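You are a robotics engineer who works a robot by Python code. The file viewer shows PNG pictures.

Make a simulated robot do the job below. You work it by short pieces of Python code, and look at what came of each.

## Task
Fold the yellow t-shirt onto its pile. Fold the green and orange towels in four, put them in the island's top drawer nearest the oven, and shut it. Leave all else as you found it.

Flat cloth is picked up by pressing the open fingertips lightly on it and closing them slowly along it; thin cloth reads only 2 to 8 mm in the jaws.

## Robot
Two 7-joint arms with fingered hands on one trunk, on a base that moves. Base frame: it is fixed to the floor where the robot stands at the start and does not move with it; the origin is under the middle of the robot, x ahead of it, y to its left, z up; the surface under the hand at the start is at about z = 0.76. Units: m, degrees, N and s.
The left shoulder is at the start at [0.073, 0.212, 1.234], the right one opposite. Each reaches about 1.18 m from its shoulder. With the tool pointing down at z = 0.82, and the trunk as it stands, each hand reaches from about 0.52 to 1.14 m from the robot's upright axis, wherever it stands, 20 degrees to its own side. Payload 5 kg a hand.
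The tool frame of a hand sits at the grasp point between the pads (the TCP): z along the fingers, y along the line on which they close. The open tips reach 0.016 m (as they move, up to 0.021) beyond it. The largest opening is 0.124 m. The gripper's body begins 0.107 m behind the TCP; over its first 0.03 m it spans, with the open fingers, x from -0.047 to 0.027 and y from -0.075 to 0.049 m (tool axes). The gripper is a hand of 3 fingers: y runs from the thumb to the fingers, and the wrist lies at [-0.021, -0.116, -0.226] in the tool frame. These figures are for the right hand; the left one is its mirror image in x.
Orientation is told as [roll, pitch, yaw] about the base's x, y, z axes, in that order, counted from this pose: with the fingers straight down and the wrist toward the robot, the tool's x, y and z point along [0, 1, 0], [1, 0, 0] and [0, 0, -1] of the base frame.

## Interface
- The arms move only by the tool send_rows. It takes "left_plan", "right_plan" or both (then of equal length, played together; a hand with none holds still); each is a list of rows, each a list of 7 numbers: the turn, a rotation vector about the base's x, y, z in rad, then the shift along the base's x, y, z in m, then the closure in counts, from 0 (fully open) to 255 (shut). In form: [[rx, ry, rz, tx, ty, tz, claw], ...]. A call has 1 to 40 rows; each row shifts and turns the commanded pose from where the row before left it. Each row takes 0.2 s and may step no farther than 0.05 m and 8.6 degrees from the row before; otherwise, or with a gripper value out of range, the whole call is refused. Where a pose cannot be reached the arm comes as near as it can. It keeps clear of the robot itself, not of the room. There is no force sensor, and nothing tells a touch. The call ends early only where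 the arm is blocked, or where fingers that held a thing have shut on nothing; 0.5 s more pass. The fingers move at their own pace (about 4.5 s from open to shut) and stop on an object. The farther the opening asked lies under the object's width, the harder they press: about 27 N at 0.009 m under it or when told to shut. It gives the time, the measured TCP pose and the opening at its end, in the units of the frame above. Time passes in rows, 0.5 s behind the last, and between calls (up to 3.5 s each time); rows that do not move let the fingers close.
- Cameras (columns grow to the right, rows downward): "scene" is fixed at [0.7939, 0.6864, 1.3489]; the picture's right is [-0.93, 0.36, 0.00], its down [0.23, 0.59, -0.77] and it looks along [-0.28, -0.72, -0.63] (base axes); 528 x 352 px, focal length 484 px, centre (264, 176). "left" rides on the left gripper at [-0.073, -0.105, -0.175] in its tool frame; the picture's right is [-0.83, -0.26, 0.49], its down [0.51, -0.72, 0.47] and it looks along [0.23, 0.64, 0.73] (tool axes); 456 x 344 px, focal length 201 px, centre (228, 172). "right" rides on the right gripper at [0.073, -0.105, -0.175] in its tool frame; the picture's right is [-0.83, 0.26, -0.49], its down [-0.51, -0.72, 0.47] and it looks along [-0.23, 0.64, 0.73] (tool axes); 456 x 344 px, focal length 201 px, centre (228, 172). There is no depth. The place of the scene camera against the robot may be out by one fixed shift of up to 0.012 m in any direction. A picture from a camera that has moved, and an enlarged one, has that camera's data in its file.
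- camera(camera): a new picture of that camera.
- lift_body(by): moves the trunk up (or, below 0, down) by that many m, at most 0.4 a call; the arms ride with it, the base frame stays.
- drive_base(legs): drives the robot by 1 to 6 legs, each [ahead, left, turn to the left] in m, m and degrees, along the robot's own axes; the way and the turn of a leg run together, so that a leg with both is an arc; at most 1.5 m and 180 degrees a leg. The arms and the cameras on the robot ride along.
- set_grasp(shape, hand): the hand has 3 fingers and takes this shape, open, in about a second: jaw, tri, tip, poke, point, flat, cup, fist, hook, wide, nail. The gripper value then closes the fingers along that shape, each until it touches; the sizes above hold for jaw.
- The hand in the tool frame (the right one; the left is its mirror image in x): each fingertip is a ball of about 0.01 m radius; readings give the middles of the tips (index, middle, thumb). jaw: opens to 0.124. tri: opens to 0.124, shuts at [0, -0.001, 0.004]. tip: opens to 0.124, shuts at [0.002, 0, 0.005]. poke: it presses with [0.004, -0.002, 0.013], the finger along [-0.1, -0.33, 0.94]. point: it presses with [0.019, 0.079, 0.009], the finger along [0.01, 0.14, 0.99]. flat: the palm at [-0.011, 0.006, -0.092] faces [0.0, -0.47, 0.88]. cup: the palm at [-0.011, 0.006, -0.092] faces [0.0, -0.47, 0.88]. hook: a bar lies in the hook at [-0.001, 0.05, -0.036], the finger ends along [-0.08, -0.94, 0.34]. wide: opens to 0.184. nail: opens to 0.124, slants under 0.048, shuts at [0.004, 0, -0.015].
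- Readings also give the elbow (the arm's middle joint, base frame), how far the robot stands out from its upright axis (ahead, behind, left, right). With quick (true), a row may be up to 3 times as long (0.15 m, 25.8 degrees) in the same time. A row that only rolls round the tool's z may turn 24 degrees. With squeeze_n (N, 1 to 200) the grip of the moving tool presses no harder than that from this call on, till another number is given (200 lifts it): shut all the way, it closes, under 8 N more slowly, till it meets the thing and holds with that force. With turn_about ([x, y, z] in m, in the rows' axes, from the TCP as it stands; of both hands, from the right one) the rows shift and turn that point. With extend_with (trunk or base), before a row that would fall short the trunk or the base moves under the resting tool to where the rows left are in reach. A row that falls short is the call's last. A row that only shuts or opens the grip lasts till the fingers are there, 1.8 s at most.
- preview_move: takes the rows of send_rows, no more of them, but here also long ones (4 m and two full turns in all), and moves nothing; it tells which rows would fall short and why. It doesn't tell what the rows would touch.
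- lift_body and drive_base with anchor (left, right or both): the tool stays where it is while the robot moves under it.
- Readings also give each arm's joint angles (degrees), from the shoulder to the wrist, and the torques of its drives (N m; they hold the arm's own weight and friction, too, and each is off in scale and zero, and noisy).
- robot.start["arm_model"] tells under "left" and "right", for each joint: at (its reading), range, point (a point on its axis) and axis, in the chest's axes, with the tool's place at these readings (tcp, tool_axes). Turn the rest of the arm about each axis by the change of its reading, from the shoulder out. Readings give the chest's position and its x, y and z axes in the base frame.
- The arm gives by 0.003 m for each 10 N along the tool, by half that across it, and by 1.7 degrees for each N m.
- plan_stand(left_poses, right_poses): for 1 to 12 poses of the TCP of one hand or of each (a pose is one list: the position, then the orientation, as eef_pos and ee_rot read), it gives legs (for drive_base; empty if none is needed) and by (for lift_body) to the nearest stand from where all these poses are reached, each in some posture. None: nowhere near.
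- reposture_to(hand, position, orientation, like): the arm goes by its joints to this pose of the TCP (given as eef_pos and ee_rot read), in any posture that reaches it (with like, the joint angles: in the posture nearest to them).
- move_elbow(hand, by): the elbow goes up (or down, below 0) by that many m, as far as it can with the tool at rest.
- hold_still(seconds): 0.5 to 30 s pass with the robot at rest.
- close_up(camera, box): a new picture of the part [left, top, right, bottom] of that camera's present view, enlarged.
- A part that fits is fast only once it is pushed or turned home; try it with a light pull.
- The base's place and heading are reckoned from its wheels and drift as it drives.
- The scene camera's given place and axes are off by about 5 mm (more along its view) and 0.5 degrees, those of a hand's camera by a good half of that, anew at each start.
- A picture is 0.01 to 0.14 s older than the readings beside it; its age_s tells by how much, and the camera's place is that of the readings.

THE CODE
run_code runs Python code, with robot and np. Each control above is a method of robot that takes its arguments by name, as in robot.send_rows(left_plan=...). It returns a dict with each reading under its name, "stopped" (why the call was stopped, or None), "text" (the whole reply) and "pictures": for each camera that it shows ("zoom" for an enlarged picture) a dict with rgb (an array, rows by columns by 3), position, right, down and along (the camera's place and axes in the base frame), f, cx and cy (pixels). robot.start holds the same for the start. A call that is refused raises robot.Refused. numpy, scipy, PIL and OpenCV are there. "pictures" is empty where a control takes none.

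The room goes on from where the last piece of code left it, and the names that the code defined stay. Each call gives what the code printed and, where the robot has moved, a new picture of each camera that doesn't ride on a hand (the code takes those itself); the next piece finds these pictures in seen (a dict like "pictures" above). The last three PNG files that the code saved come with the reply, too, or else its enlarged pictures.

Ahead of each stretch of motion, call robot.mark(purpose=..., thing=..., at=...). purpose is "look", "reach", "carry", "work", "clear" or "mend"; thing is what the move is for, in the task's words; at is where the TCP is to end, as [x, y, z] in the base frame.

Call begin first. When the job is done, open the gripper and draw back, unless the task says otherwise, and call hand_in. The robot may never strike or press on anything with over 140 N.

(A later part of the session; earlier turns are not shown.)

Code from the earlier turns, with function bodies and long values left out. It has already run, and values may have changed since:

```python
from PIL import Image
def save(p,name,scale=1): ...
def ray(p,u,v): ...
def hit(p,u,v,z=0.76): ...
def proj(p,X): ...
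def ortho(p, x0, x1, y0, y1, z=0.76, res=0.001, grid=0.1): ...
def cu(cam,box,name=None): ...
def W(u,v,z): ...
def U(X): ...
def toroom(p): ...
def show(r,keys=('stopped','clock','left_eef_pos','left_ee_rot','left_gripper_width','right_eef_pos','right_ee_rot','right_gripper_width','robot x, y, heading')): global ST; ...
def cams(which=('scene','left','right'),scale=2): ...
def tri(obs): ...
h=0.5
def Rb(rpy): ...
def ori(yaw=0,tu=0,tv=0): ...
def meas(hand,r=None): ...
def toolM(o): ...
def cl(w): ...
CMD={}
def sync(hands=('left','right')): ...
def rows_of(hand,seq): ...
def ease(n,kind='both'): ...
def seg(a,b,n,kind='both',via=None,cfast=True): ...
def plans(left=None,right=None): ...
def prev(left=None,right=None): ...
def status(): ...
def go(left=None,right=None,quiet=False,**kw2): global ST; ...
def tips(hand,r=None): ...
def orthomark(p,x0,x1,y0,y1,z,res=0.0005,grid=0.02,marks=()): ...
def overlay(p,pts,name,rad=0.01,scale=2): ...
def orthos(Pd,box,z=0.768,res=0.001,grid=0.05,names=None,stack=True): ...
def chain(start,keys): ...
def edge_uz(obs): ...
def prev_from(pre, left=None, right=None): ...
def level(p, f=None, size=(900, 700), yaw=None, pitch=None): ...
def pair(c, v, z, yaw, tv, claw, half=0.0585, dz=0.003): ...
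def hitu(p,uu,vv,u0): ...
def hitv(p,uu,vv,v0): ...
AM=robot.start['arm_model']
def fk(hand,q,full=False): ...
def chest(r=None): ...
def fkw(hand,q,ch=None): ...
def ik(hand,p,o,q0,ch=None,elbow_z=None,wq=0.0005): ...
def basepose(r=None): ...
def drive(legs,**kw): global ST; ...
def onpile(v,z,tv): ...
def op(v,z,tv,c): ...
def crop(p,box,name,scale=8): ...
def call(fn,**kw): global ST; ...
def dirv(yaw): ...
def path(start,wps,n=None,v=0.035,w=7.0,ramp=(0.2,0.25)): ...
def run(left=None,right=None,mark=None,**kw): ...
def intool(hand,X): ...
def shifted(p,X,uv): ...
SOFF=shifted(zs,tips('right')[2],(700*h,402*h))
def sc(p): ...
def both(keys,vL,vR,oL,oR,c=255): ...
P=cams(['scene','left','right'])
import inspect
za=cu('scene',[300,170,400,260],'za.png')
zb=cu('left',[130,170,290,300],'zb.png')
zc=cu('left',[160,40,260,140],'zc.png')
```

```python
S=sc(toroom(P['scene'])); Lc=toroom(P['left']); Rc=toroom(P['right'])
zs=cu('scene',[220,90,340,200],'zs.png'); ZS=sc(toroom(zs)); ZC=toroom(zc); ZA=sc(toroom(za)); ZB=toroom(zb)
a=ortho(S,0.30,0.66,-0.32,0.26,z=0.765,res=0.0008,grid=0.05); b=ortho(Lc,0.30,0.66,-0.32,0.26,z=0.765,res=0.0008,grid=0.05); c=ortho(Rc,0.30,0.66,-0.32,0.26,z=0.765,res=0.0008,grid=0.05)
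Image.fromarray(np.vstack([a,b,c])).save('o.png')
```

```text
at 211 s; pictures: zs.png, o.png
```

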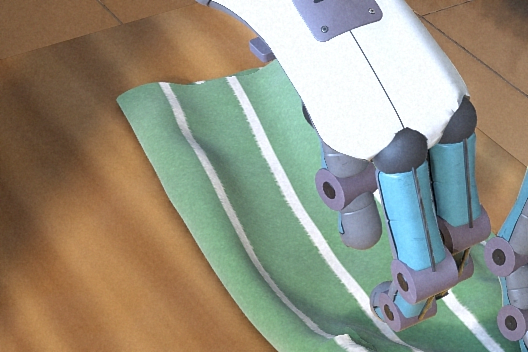

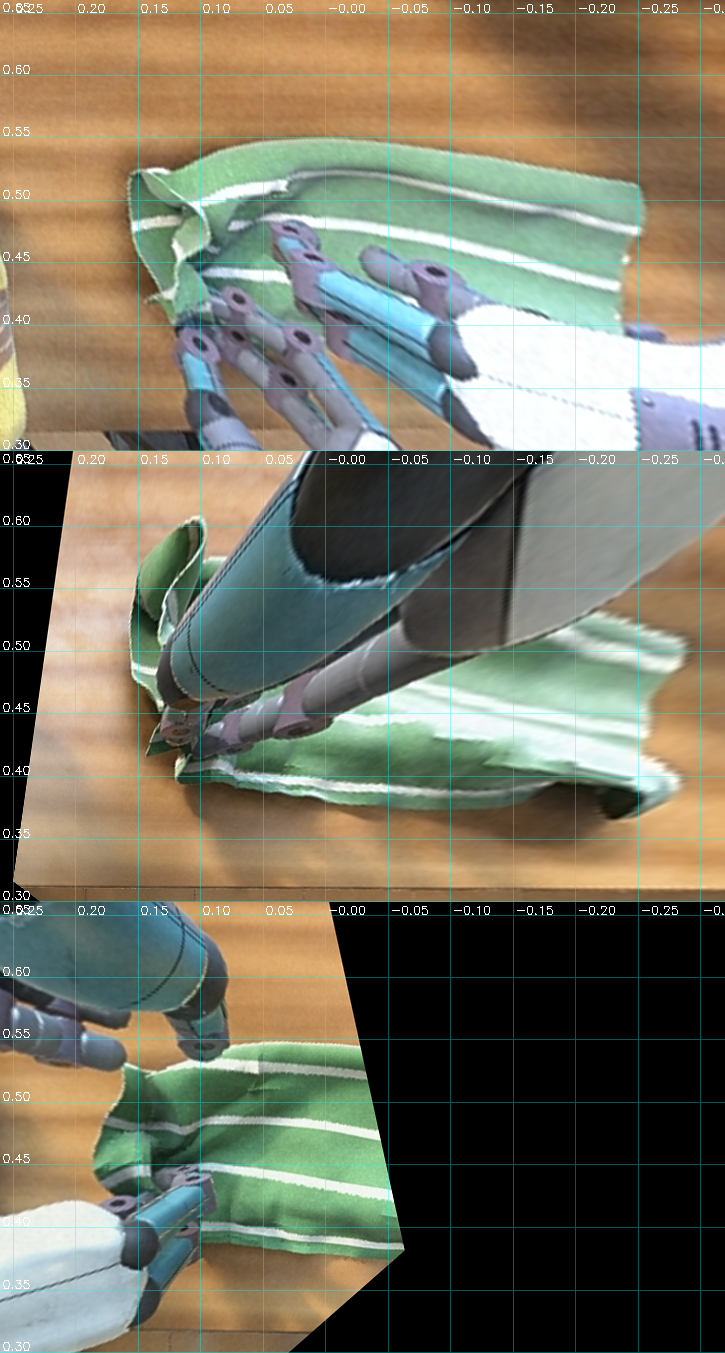

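```python
zr=cu('right',[140,150,240,250],'zr.png'); ZR=toroom(zr)
save(za,'za.png',2); save(zb,'zb.png',2); save(zr,'zr.png',2)
print(tri([(ZA,207,178),(ZB,78,222)]))
print(tri([(ZA,207,178),(ZB,78,222),(Rc,438*h,399*h)]))
print(tri([(ZA,285,182),(ZB,145,236),(Rc,397*h,364*h)]))
print(tri([(ZA,305,240),(ZB,220,255)]))
print(tri([(ZA,403,178),(ZB,339,165)]))
print(tri([(ZA,228,279),(ZB,115,294)]))
```

```text
(array([0.52368024, 0.13496925, 0.81114949]), [[-3.7, -7.5], [4.2, 6.6]])
(array([0.52207462, 0.13307592, 0.80919584]), [[-3.6, -8.2], [10.4, 1.4], [2.0, -1.1]])
(array([0.48838225, 0.14866748, 0.80187593]), [[6.0, -4.1], [6.4, -2.6], [2.8, 1.0]])
(array([0.48277562, 0.15713373, 0.77018886]), [[-0.0, 0.1], [0.1, 0.1]])
(array([0.41689997, 0.14351002, 0.7634886 ]), [[0.2, 0.3], [-0.1, -0.1]])
(array([0.53249106, 0.16307565, 0.7850441 ]), [[-7.6, -11.9], [6.7, 11.3]])
at 211 s; pictures: za.png, zb.png, zr.png
```

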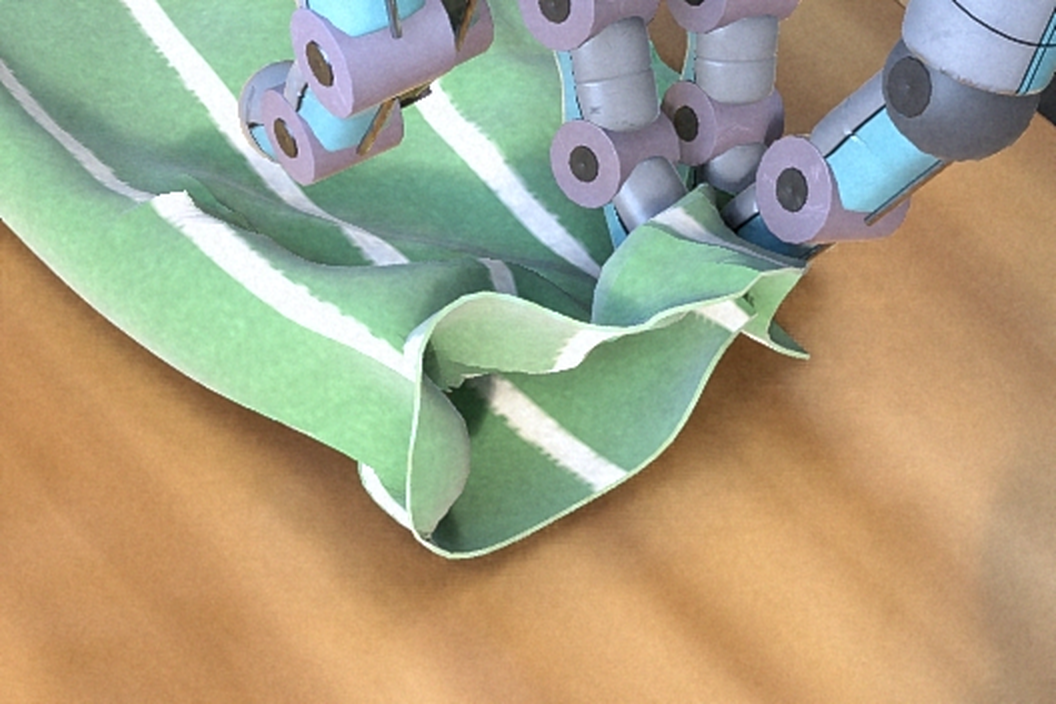

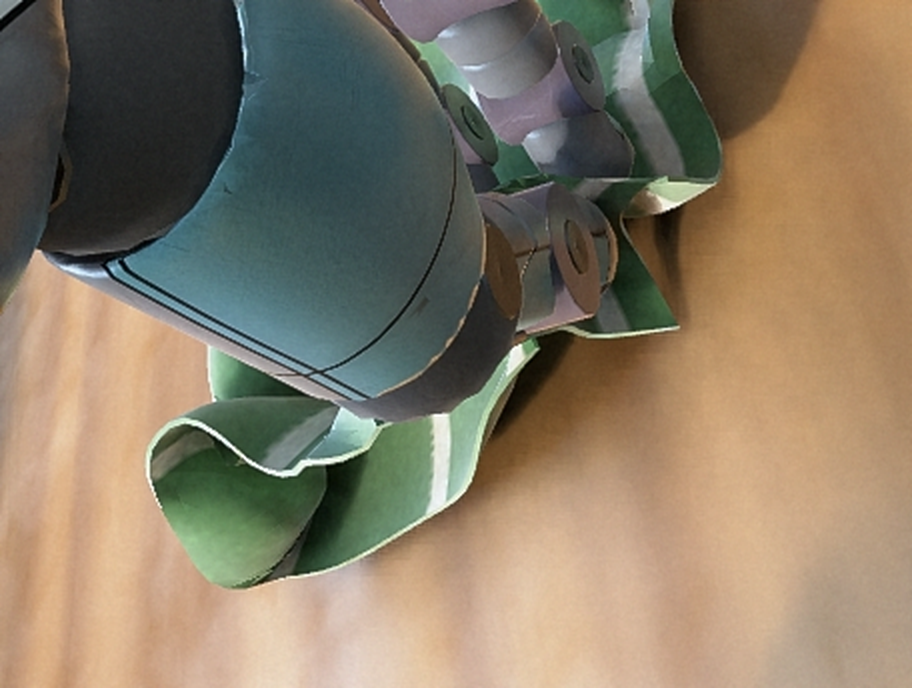

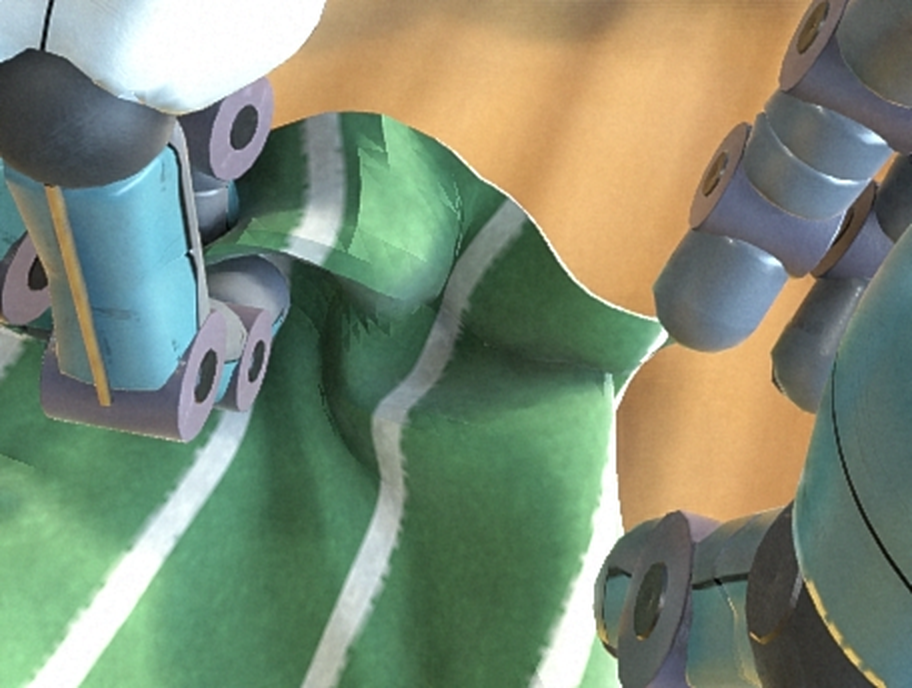

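```python
oR=ori(88,-8)
R=path(CMD['right'],[((0.518,0.124,0.838),oR,cl(0.046)),((0.517,0.130,0.797),oR,cl(0.046))],n=7)
R+= [(R[-1][0],oR,255.0)]
run(None,R,mark=('reach','green towel',(0.517,0.130,0.797)))
P=cams(['scene'])
za=cu('scene',[300,170,400,260],'za.png'); zb=cu('left',[130,170,290,300],'zb.png'); zr=cu('right',[150,150,290,270],'zr.png')
```

```text
right_plan 8 max step 0.016 0.0
every row is in reach
right fingertips at the last pose, as now bent (base frame): [[0.48, 0.226, 0.794], [0.504, 0.228, 0.79], [0.494, 0.177, 0.795]]
left uvz [0.4245 0.1234 0.7904] err mm [-0.5 -0.6  0.4] rot err [-0.1  0.2  0.2] w 0.0032 
   q [72.4, 40.3, -58.6, 106.4, 79.6, -64.0, -53.9] tq [36.46, 11.14, 18.18, 5.46, 0.76, 0.78, 0.4] 
   tips [[-0.0115, 0.0119, 0.005], [0.0146, 0.0083, 0.0025], [-0.0013, -0.0052, 0.0013]] elbow [0.032 0.499 0.975]
right uvz [0.5152 0.1287 0.7979] err mm [-1.8 -1.3  0.9] rot err [-0.1 -0.2 -0.2] w 0.0 
   q [96.0, 33.3, -84.5, 87.8, 94.1, -51.2, -24.5] tq [51.93, 1.03, 15.04, 7.85, 0.81, 0.85, -0.06] 
   tips [[0.0085, 0.0036, 0.0056], [-0.0161, 0.005, 0.0044], [-0.0002, -0.0099, 0.0039]] elbow [ 0.377 -0.385  1.084]
stopped None clock 215.9 chest [-0.132 -0.061  1.244]
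at 216 s; pictures: scene, za.png, zb.png, zr.png
```

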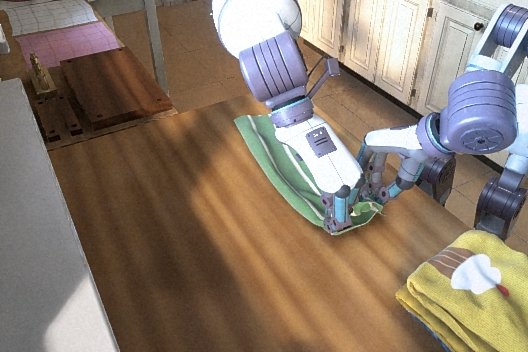

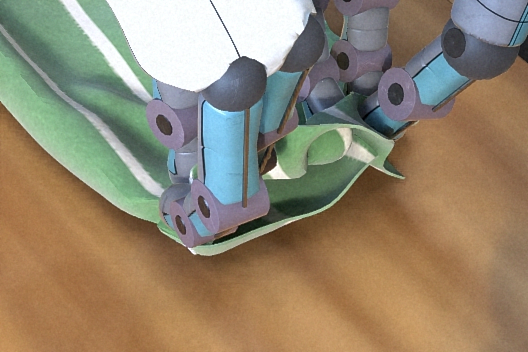

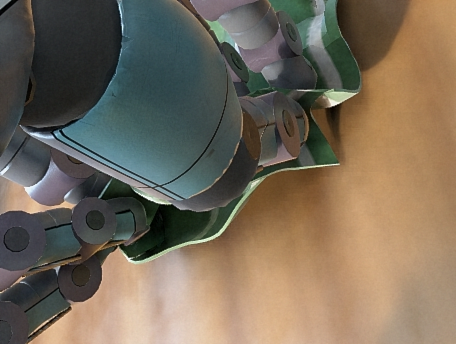

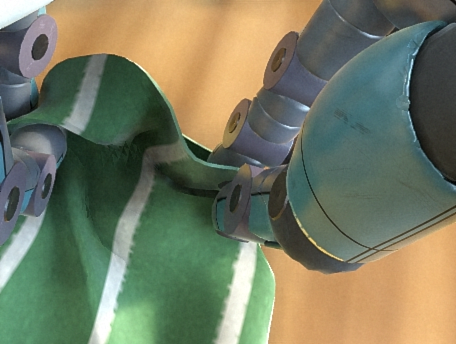

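```python
oL=ori(-86,12); oR=ori(88,-8)
L=path(CMD['left'],[((0.420,0.120,0.83),oL,255.),((0.415,0.085,0.91),ori(-88,8),255.)],n=9)
R=path(CMD['right'],[((0.528,0.135,0.85),oR,255.),((0.535,0.105,0.94),ori(88,-4),255.)],n=9)
run(L,R,mark=('work','green towel',(0.475,0.095,0.925)))
P=cams(['scene','left','right'])
```

```text
left_plan 9 max step 0.017 0.9
right_plan 9 max step 0.02 0.9
every row is in reach
left fingertips at the last pose, as now bent (base frame): [[0.39, 0.13, 0.904], [0.414, 0.138, 0.91], [0.396, 0.148, 0.909]]
right fingertips at the last pose, as now bent (base frame): [[0.503, 0.183, 0.936], [0.528, 0.185, 0.935], [0.514, 0.17, 0.937]]
left uvz [0.4151 0.0837 0.9115] err mm [ 0.1 -1.3  1.5] rot err [-0.  -0.  -0.1] w 0.0032 
   q [81.5, 36.8, -56.7, 111.0, 85.0, -74.9, -43.2] tq [36.77, 7.75, 16.82, 4.41, 1.57, 0.03, 0.54] 
   tips [[-0.0115, 0.0119, 0.005], [0.0146, 0.0083, 0.0025], [-0.0013, -0.0052, 0.0013]] elbow [0.087 0.488 1.015]
right uvz [0.532  0.1038 0.9404] err mm [-3.  -1.2  0.4] rot err [0.  0.  0.1] w 0.0 
   q [105.5, 38.1, -81.6, 94.7, 96.6, -57.8, -20.4] tq [54.81, 1.12, 16.7, 1.2, -0.02, 1.45, -0.22] 
   tips [[0.0085, 0.0036, 0.0056], [-0.0159, 0.0025, 0.0043], [-0.0002, -0.0099, 0.0039]] elbow [ 0.386 -0.418  1.157]
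stopped None clock 218.4 chest [-0.132 -0.061  1.244]
at 219 s; pictures: scene, scene.png, left.png, right.png
```

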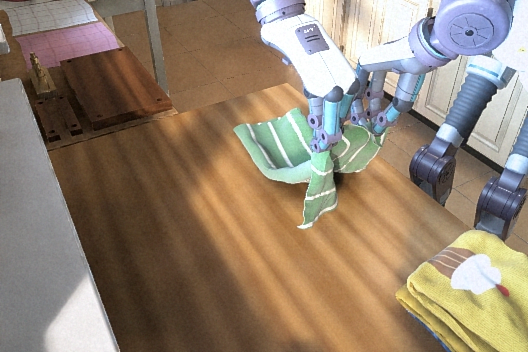

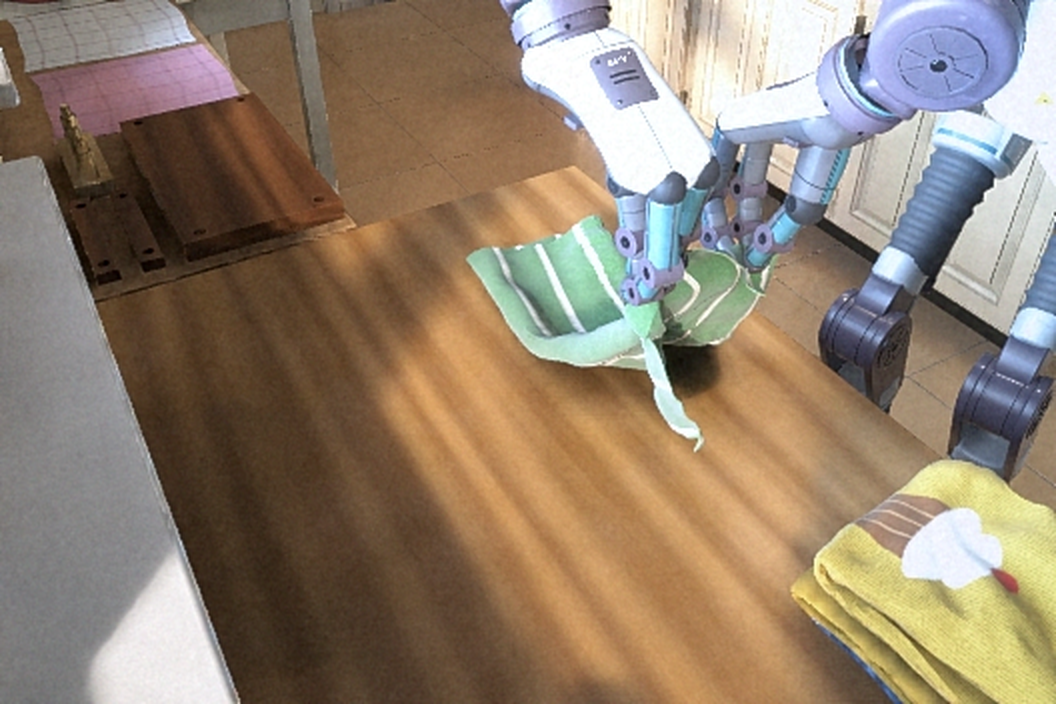

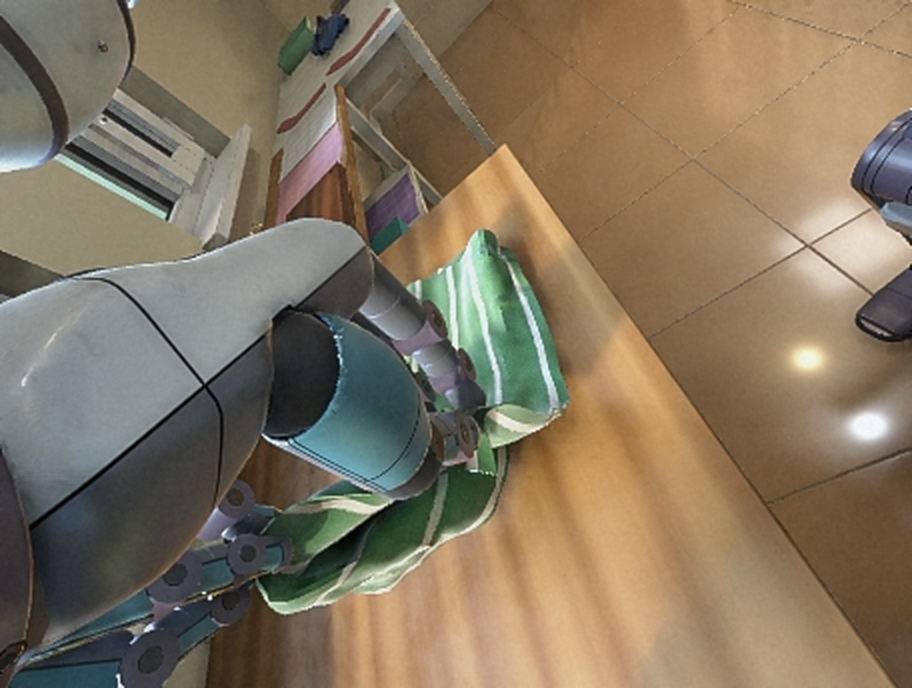

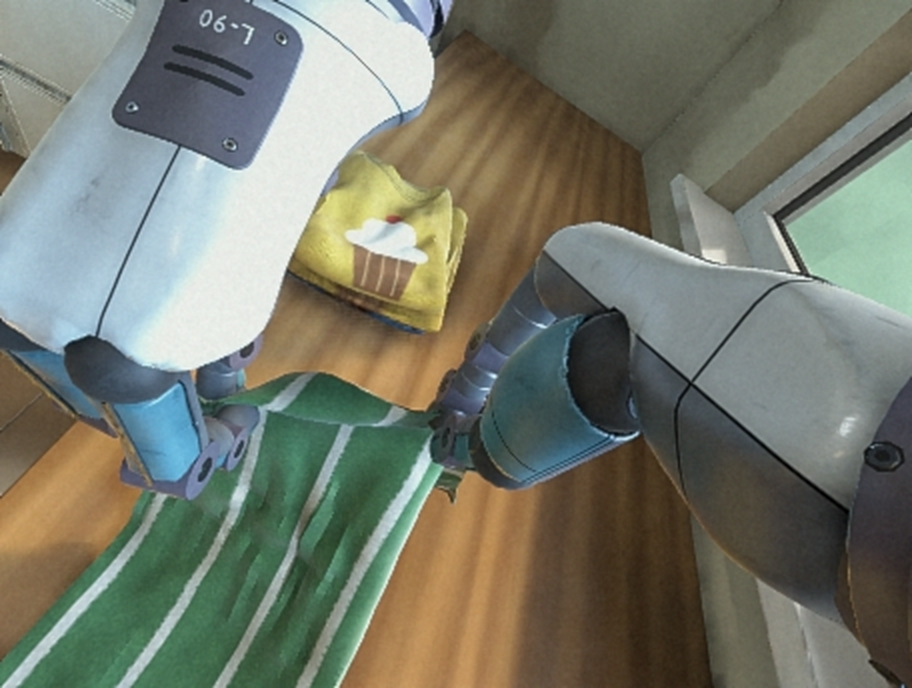

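```python
P=cams(['scene','left'])
za=cu('scene',[220,85,420,245],'za.png'); save(za,'za.png',2)
zb=cu('left',[110,100,310,320],'zb.png'); save(zb,'zb.png',2)
save(P['scene'],'scene.png',2)
```

```text
at 221 s; pictures: za.png, zb.png, scene.png
```

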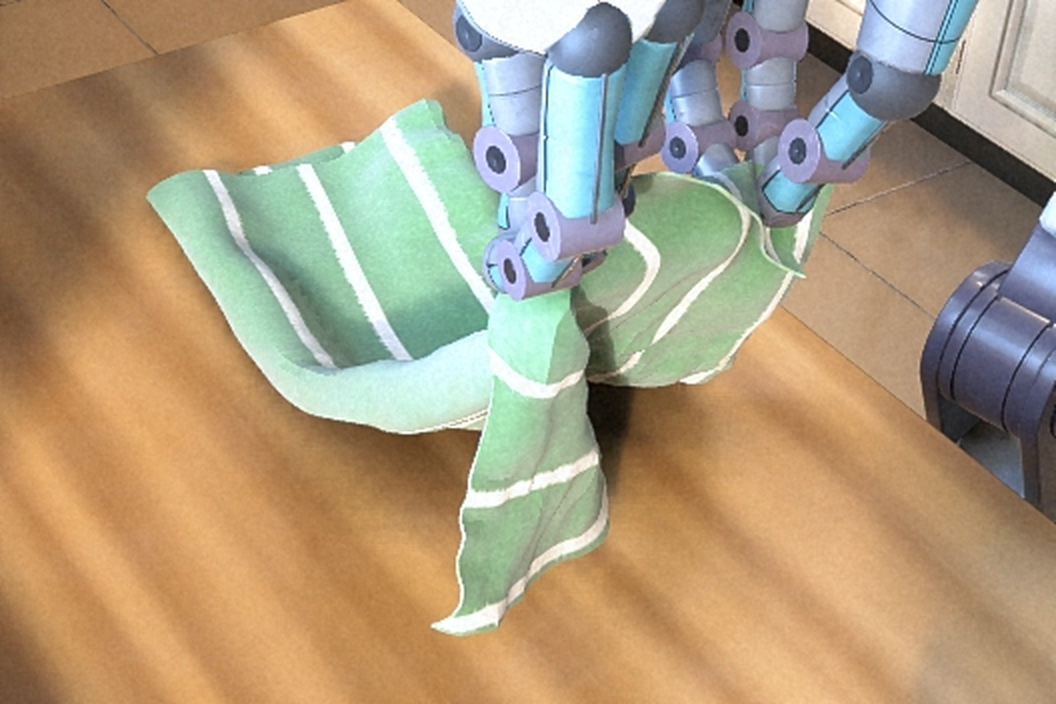

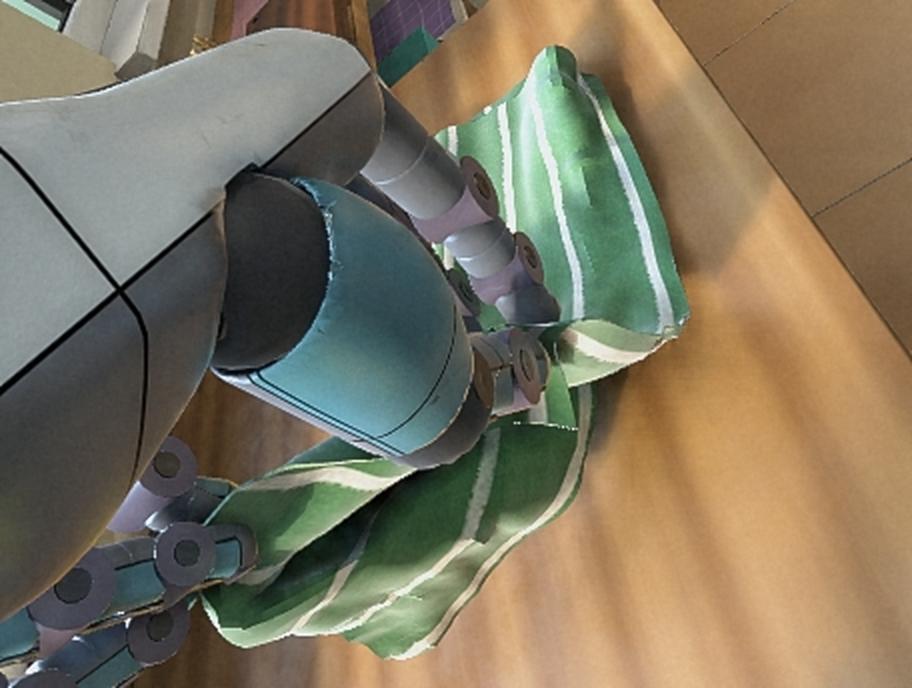

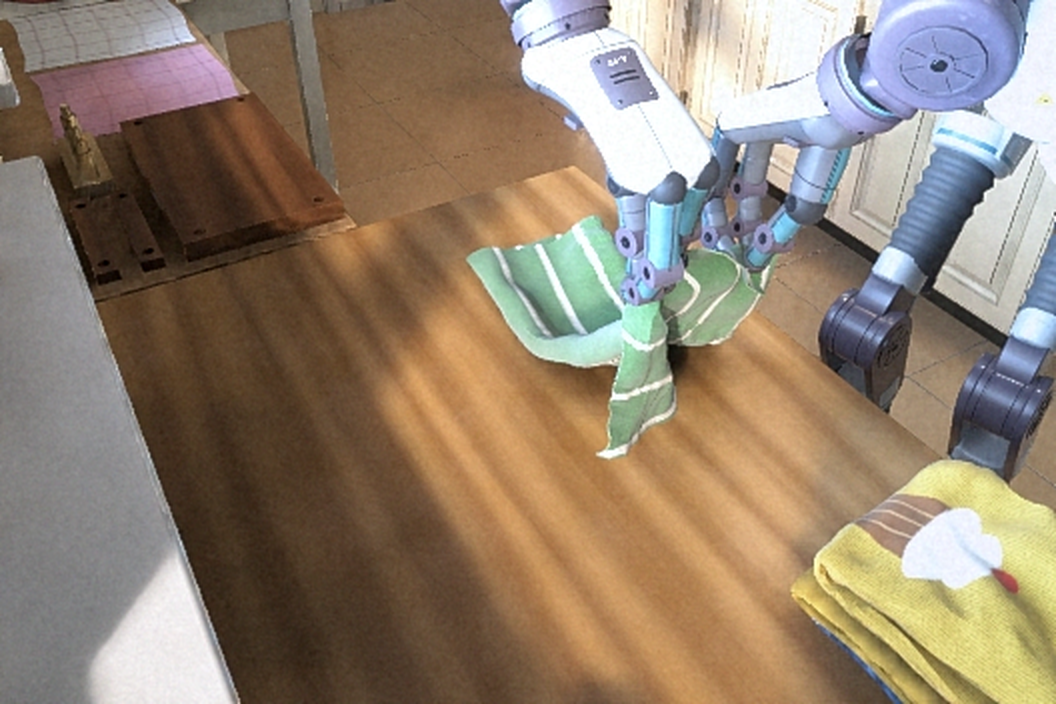

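```python
ZA=sc(toroom(za)); ZB=toroom(zb)
print('dangling corner',tri([(ZA,432*h,626*h),(ZB,345*h,634*h)]))
oLc=ori(5)*ori(0,0,-62)
L=[(CMD['left'][0],CMD['left'][1],cl(0.03))]
R=[CMD['right']]
L2=path(L[-1],[((0.40,0.14,0.93),ori(-75,6,-8),cl(0.09)),((0.41,0.17,0.94),ori(-35,0,0)*ori(0,0,-35),cl(0.09)),((0.43,0.125,0.905),oLc,cl(0.09))])
R2=path(R[-1],[((0.525,0.05,0.99),ori(88,-4),255.),((0.44,0.005,1.035),ori(70,0),255.)],n=len(L2))
print(len(L2)); prev(L+L2,R+R2)
```

```text
dangling corner (array([0.59649719, 0.12866134, 0.82291729]), [[-9.9, -12.3], [6.9, 9.1]])
21
left_plan 22 max step 0.02 6.8
right_plan 22 max step 0.011 2.1
every row is in reach
left fingertips at the last pose, as now bent (base frame): [[0.421, 0.178, 0.913], [0.414, 0.191, 0.891], [0.402, 0.182, 0.906]]
right fingertips at the last pose, as now bent (base frame): [[0.425, 0.073, 1.031], [0.45, 0.067, 1.032], [0.431, 0.057, 1.032]]
at 221 s; pictures: scene
```

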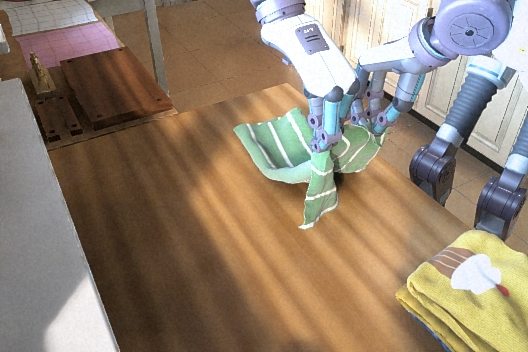

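```python
def trace(hand,S,step=3,q0=None):
    q=np.array(q0 if q0 is not None else ST[hand+'_joint angles'],float)
    for i,k in enumerate(S):
        q,e,er,pts=ik(hand,np.array(k[0]),k[1],q)
        if i%step==0 or i==len(S)-1: print(i,np.round(k[0],3),'q',q.round(0),'err',round(e,4),round(er,1),'elbow',pts[3].round(2),'wrist',pts[5].round(2))
    return q
print(np.array(AM['left']['range']).tolist())
q=trace('left',L2+path(L2[-1],[((0.43,0.0,0.885),oLc,255.)]))
q=trace('right',R2,7)
```

```text
[[-66.0, 170.0], [-23.0, 147.0], [-147.0, 147.0], [2.0, 144.0], [-164.0, 164.0], [-115.0, 115.0], [-172.0, 172.0]]
0 [0.412 0.095 0.913] q [ 81.  38. -56. 112.  86. -74. -43.] err 0.0 0.0 elbow [0.08 0.5  1.01] wrist [0.4  0.22 1.14]
3 [0.4  0.14 0.93] q [ 76.  46. -49. 114.  91. -68. -37.] err 0.0 0.0 elbow [0.02 0.53 1.02] wrist [0.37 0.29 1.13]
6 [0.402 0.159 0.936] q [ 76.  46. -48. 110.  95. -68. -22.] err 0.0 0.0 elbow [0.01 0.54 1.02] wrist [0.38 0.32 1.13]
9 [0.407 0.168 0.939] q [ 76.  47. -48. 107.  98. -68.  -6.] err 0.0 0.0 elbow [0.01 0.54 1.02] wrist [0.4  0.35 1.12]
12 [0.412 0.169 0.939] q [ 72.  49. -47. 106.  99. -62.   8.] err 0.0 0.0 elbow [-0.01  0.55  1.01] wrist [0.38 0.37 1.1 ]
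15 [0.42  0.153 0.926] q [ 64.  51. -44. 111.  95. -46.  23.] err 0.0 0.0 elbow [-0.06  0.55  0.99] wrist [0.34 0.36 1.05]
18 [0.428 0.133 0.91 ] q [ 58.  51. -44. 114.  84. -34.  41.] err 0.0 0.0 elbow [-0.08  0.54  0.97] wrist [0.31 0.34 1.01]
21 [0.43  0.106 0.902] q [ 55.  48. -44. 116.  73. -32.  52.] err 0.0 0.0 elbow [-0.09  0.52  0.95] wrist [0.3  0.3  0.99]
24 [0.43  0.016 0.888] q [ 52.  38. -45. 118.  55. -37.  62.] err 0.0 0.0 elbow [-0.06  0.46  0.89] wrist [0.3  0.21 0.97]
25 [0.43  0.    0.885] q [ 52.  36. -45. 118.  53. -38.  64.] err 0.0 0.0 elbow [-0.06  0.45  0.88] wrist [0.3  0.2  0.97]
0 [0.535 0.102 0.942] q [106.  38. -81.  94.  97. -58. -21.] err 0.0 0.0 elbow [ 0.39 -0.42  1.16] wrist [ 0.57 -0.01  1.17]
7 [0.527 0.054 0.986] q [108.  44. -80.  99. 100. -61. -21.] err 0.0 0.0 elbow [ 0.37 -0.46  1.18] wrist [ 0.56 -0.06  1.21]
14 [0.479 0.016 1.023] q [111.  52. -80. 114.  89. -59.   1.] err 0.0 0.0 elbow [ 0.34 -0.52  1.2 ] wrist [ 0.48 -0.1   1.25]
20 [0.44  0.005 1.035] q [112.  55. -80. 123.  82. -60.  14.] err 0.0 0.0 elbow [ 0.33 -0.54  1.21] wrist [ 0.42 -0.11  1.26]
at 221 s; pictures: none, as the robot has not moved
```

```python
run(L+L2,R+R2,mark=('mend','green towel',(0.43,0.125,0.905)))
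robot.hold_still(seconds=1.0)
P=cams(['scene','left','right'])
```

```text
left_plan 22 max step 0.02 6.8
right_plan 22 max step 0.011 2.1
every row is in reach
left fingertips at the last pose, as now bent (base frame): [[0.421, 0.178, 0.913], [0.414, 0.191, 0.891], [0.402, 0.182, 0.906]]
right fingertips at the last pose, as now bent (base frame): [[0.425, 0.073, 1.031], [0.45, 0.067, 1.032], [0.431, 0.057, 1.032]]
left uvz [0.4294 0.1241 0.9056] err mm [-0.6 -0.9  0.6] rot err [ 0.1 -0.1 -0.2] w 0.0904 
   q [56.4, 51.0, -45.3, 115.4, 77.5, -30.4, 48.7] tq [29.04, 18.13, 18.01, 6.44, 0.26, 1.64, 0.16] 
   tips [[-0.0092, 0.0543, 0.0048], [0.016, 0.0532, 0.0052], [0.001, -0.0558, 0.0044]] elbow [-0.09   0.538  0.966]
right uvz [0.4386 0.0037 1.0353] err mm [-1.4 -1.3  0.3] rot err [0.1 0.2 0. ] w 0.0 
   q [112.4, 55.2, -80.5, 123.0, 82.0, -59.9, 14.4] tq [41.46, -0.41, 14.48, -0.16, -0.09, 1.1, -0.02] 
   tips [[0.0085, 0.0036, 0.0056], [-0.0159, 0.0025, 0.0043], [-0.0001, -0.0087, 0.0038]] elbow [ 0.326 -0.543  1.214]
stopped None clock 226.6 chest [-0.133 -0.06   1.245]
at 228 s; pictures: scene, scene.png, left.png, right.png
```

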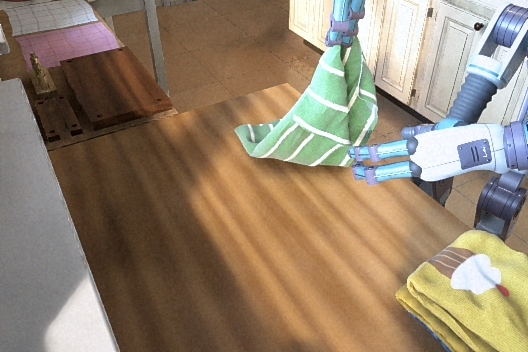

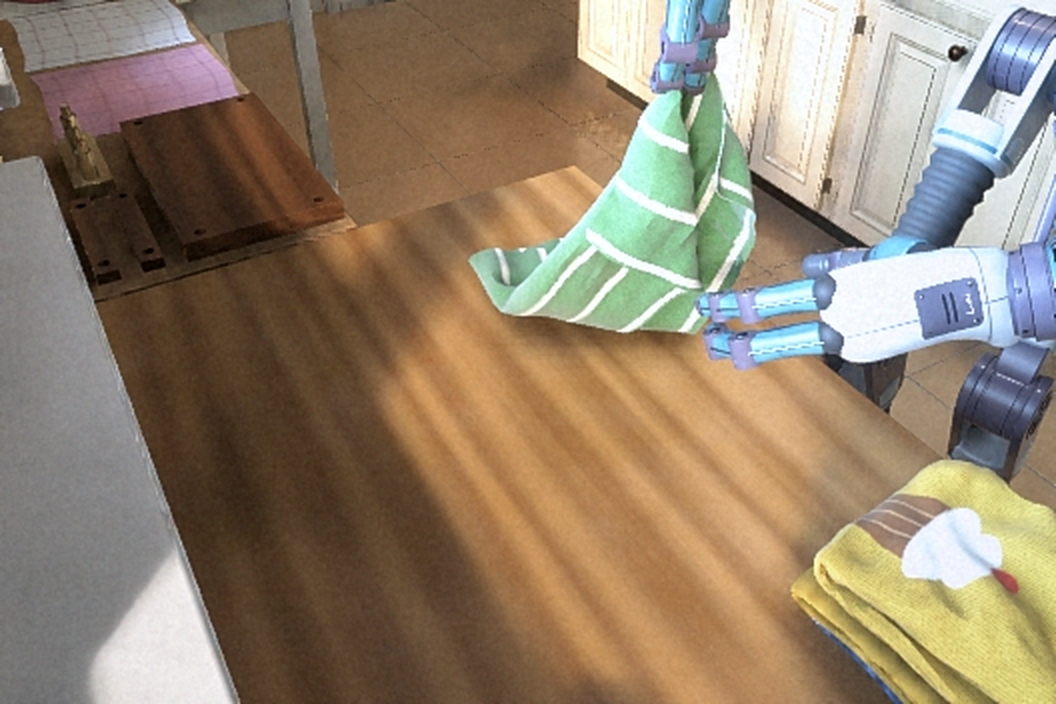

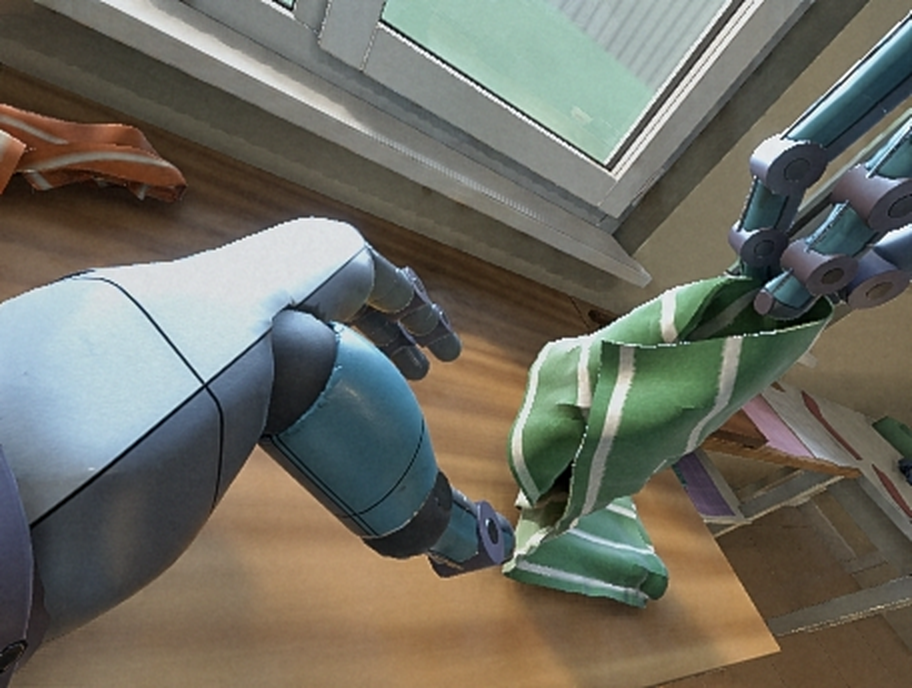

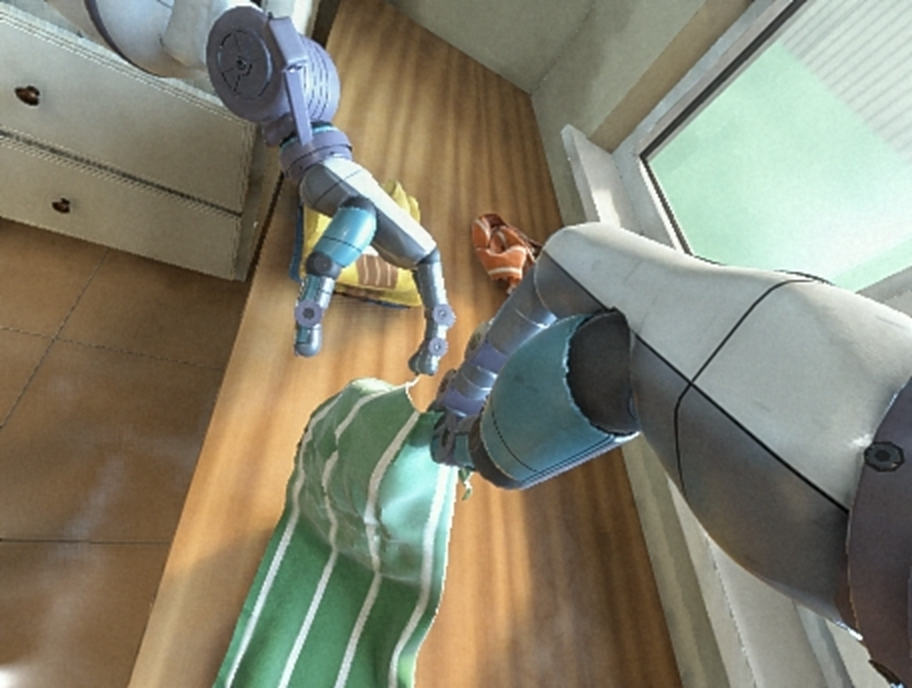

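```python
za=cu('scene',[270,30,400,180],'za.png'); save(za,'za.png',2)
zb=cu('left',[240,130,400,300],'zb.png'); save(zb,'zb.png',2)
zr=cu('right',[130,160,260,290],'zr.png'); save(zr,'zr.png',2)
ZA=sc(toroom(za)); ZB=toroom(zb); ZR=toroom(zr)
```

```text
at 228 s; pictures: za.png, zb.png, zr.png
```

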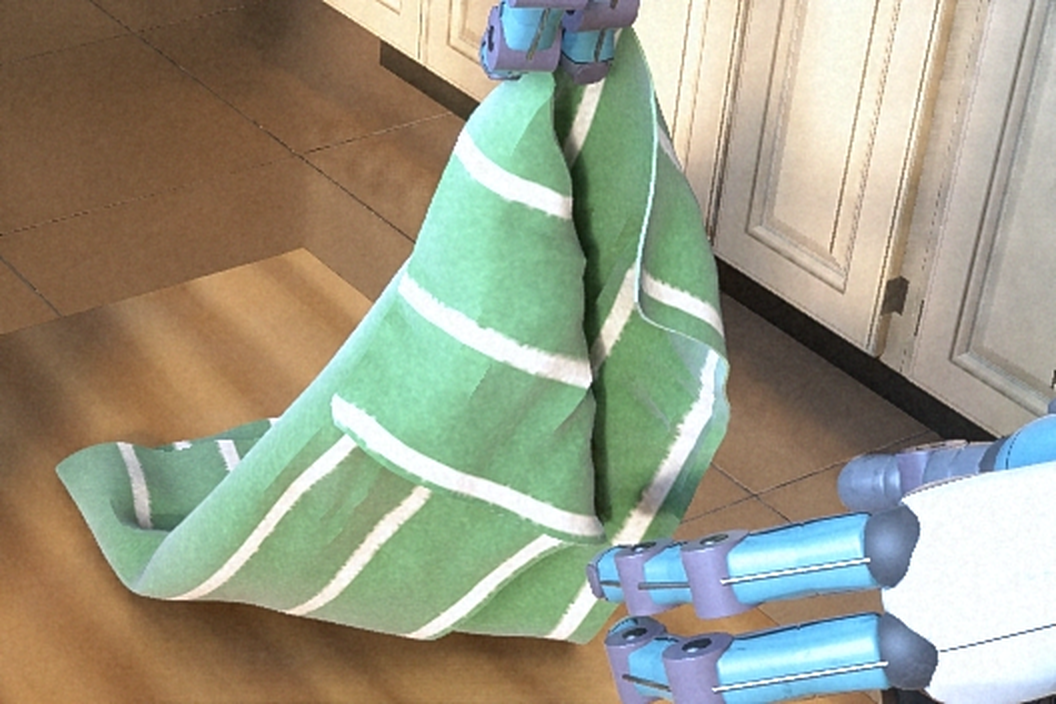

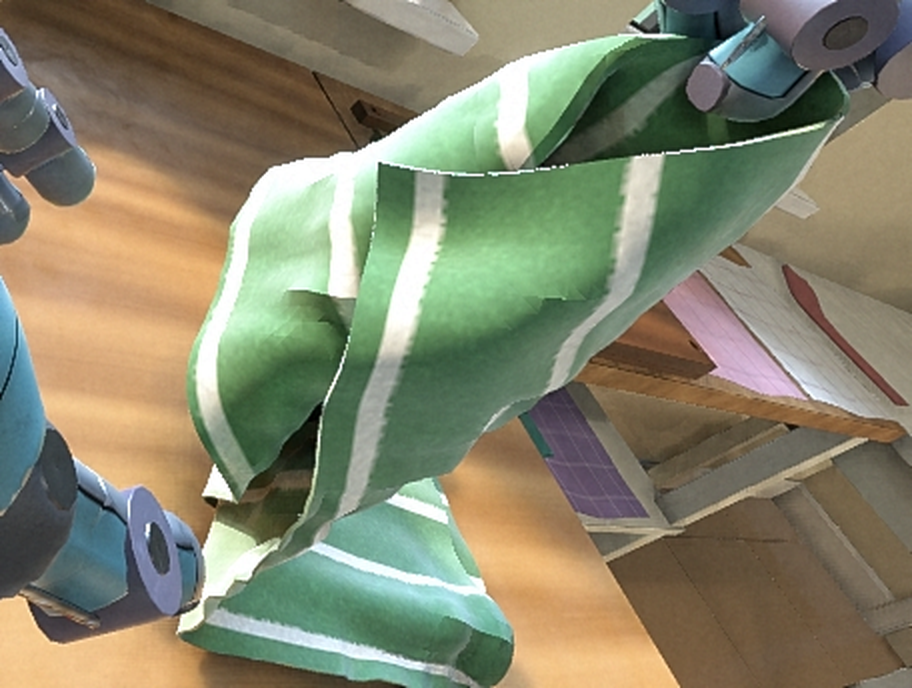

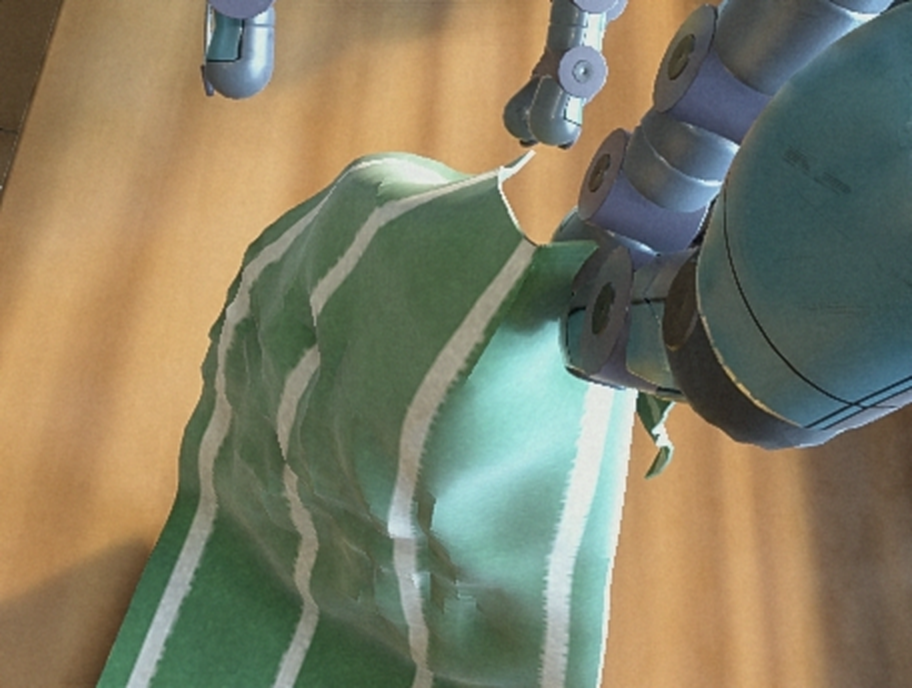

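```python
print("A'",tri([(ZA,638*h,315*h),(ZB,378*h,163*h),(ZR,535*h,152*h)]))
print("A' stripe1 at short edge",tri([(ZA,638*h,278*h),(ZB,430*h,173*h)]))
print("stripe2 at short edge",tri([(ZA,657*h,130*h),(ZB,645*h,154*h)]))
print('C',tri([(ZA,330*h,420*h),(ZR,655*h,478*h)]))
print('C',tri([(ZA,330*h,420*h),(ZB,268*h,168*h)]))
print('cone bottom',tri([(ZA,600*h,540*h),(ZB,240*h,500*h)]))
print('A long edge bulge',tri([(ZA,728*h,400*h),(ZR,360*h,155*h)]))
```

```text
A' (array([0.44815211, 0.06660685, 0.97028393]), [[-0.4, -5.8], [-6.3, 6.3], [3.6, -1.4]])
A' stripe1 at short edge (array([0.44274411, 0.05828238, 0.97813045]), [[-0.2, -5.4], [-6.9, 2.3]])
stripe2 at short edge (array([0.42237801, 0.03554971, 1.0148501 ]), [[0.6, -3.7], [-5.8, 1.7]])
C (array([ 0.51813358, -0.00544529,  0.90672127]), [[0.4, 0.2], [0.4, 0.3]])
C (array([0.52722764, 0.01014579, 0.9131331 ]), [[1.5, 6.6], [5.4, -2.1]])
cone bottom (array([0.41758201, 0.02759098, 0.84420751]), [[-1.7, -4.4], [-4.9, 1.6]])
A long edge bulge (array([0.40925762, 0.07615006, 0.92655606]), [[0.7, 0.1], [0.5, 0.6]])
at 228 s; pictures: none, as the robot has not moved
```

```python
R=path(CMD['right'],[((0.395,0.035,1.005),ori(108,0,-12),255.),((0.40,0.055,0.985),ori(100,0,-24),255.)],v=0.02,w=6)
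L=path(CMD['left'],[((0.415,0.185,0.885),oLc,cl(0.11))],n=len(R))
prev(L,R)
q=trace('right',R,4); q=trace('left',L,5)
```

```text
left_plan 11 max step 0.007 0.0
right_plan 11 max step 0.011 6.0
every row is in reach
left fingertips at the last pose, as now bent (base frame): [[0.438, 0.247, 0.89], [0.435, 0.258, 0.869], [0.33, 0.226, 0.884]]
right fingertips at the last pose, as now bent (base frame): [[0.377, 0.11, 0.98], [0.401, 0.117, 0.98], [0.389, 0.102, 0.986]]
0 [0.435 0.006 1.034] q [112.  55. -81. 123.  83. -60.  12.] err 0.0 0.0 elbow [ 0.33 -0.54  1.21] wrist [ 0.42 -0.11  1.26]
4 [0.401 0.021 1.019] q [112.  49. -81. 118.  96. -67. -10.] err 0.0 0.0 elbow [ 0.36 -0.5   1.21] wrist [ 0.43 -0.06  1.26]
8 [0.397 0.046 0.994] q [114.  39. -85. 112.  97. -77. -15.] err 0.0 0.0 elbow [ 0.39 -0.42  1.22] wrist [0.44 0.02 1.24]
10 [0.4   0.055 0.985] q [116.  35. -88. 110.  95. -79. -10.] err 0.0 0.0 elbow [ 0.4  -0.39  1.22] wrist [0.44 0.05 1.24]
0 [0.429 0.128 0.904] q [ 56.  51. -45. 115.  78. -30.  48.] err 0.0 0.0 elbow [-0.09  0.54  0.97] wrist [0.3  0.33 0.99]
5 [0.421 0.159 0.894] q [ 54.  54. -44. 114.  86. -29.  40.] err 0.0 0.0 elbow [-0.11  0.55  0.98] wrist [0.29 0.36 0.98]
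10 [0.415 0.185 0.885] q [ 52.  56. -42. 112.  93. -29.  33.] err 0.0 0.0 elbow [-0.13  0.55  0.98] wrist [0.28 0.38 0.97]
at 228 s; pictures: scene
```

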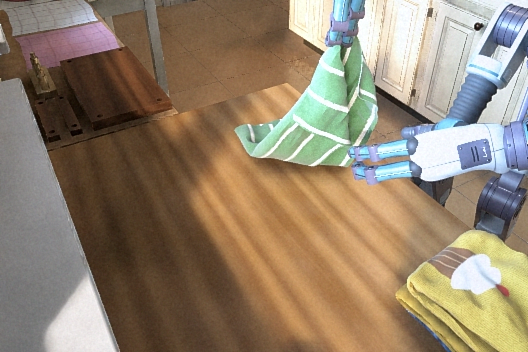

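```python
run(L,R,mark=('mend','green towel',(0.40,0.055,0.985)))
robot.hold_still(seconds=0.6)
P=cams(['scene','left','right'])
```

```text
left_plan 11 max step 0.007 0.0
right_plan 11 max step 0.011 6.0
every row is in reach
left fingertips at the last pose, as now bent (base frame): [[0.438, 0.247, 0.89], [0.435, 0.258, 0.869], [0.33, 0.226, 0.884]]
right fingertips at the last pose, as now bent (base frame): [[0.377, 0.11, 0.98], [0.401, 0.117, 0.98], [0.389, 0.102, 0.986]]
left uvz [0.4138 0.1841 0.8856] err mm [-1.2 -0.9  0.6] rot err [ 0.2 -0.1  0.3] w 0.1108 
   q [52.3, 55.9, -42.2, 112.9, 91.7, -28.5, 34.2] tq [28.2, 21.69, 18.12, 6.15, 0.32, 1.37, 0.25] 
   tips [[-0.0089, 0.0638, 0.0054], [0.0155, 0.0648, 0.0052], [-0.0004, -0.0655, 0.004]] elbow [-0.128  0.556  0.985]
right uvz [0.3988 0.0536 0.9857] err mm [-1.2 -1.4  0.7] rot err [ 0. -0. -0.] w 0.0 
   q [116.1, 35.6, -88.1, 110.2, 95.5, -79.0, -9.8] tq [48.5, -1.59, 15.43, 1.25, 0.61, 0.51, 0.0] 
   tips [[0.0085, 0.0036, 0.0056], [-0.0157, -0.0001, 0.0019], [-0.0014, -0.0062, 0.0037]] elbow [ 0.399 -0.396  1.226]
stopped None clock 230.5 chest [-0.133 -0.061  1.244]
at 232 s; pictures: scene, scene.png, left.png, right.png
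```

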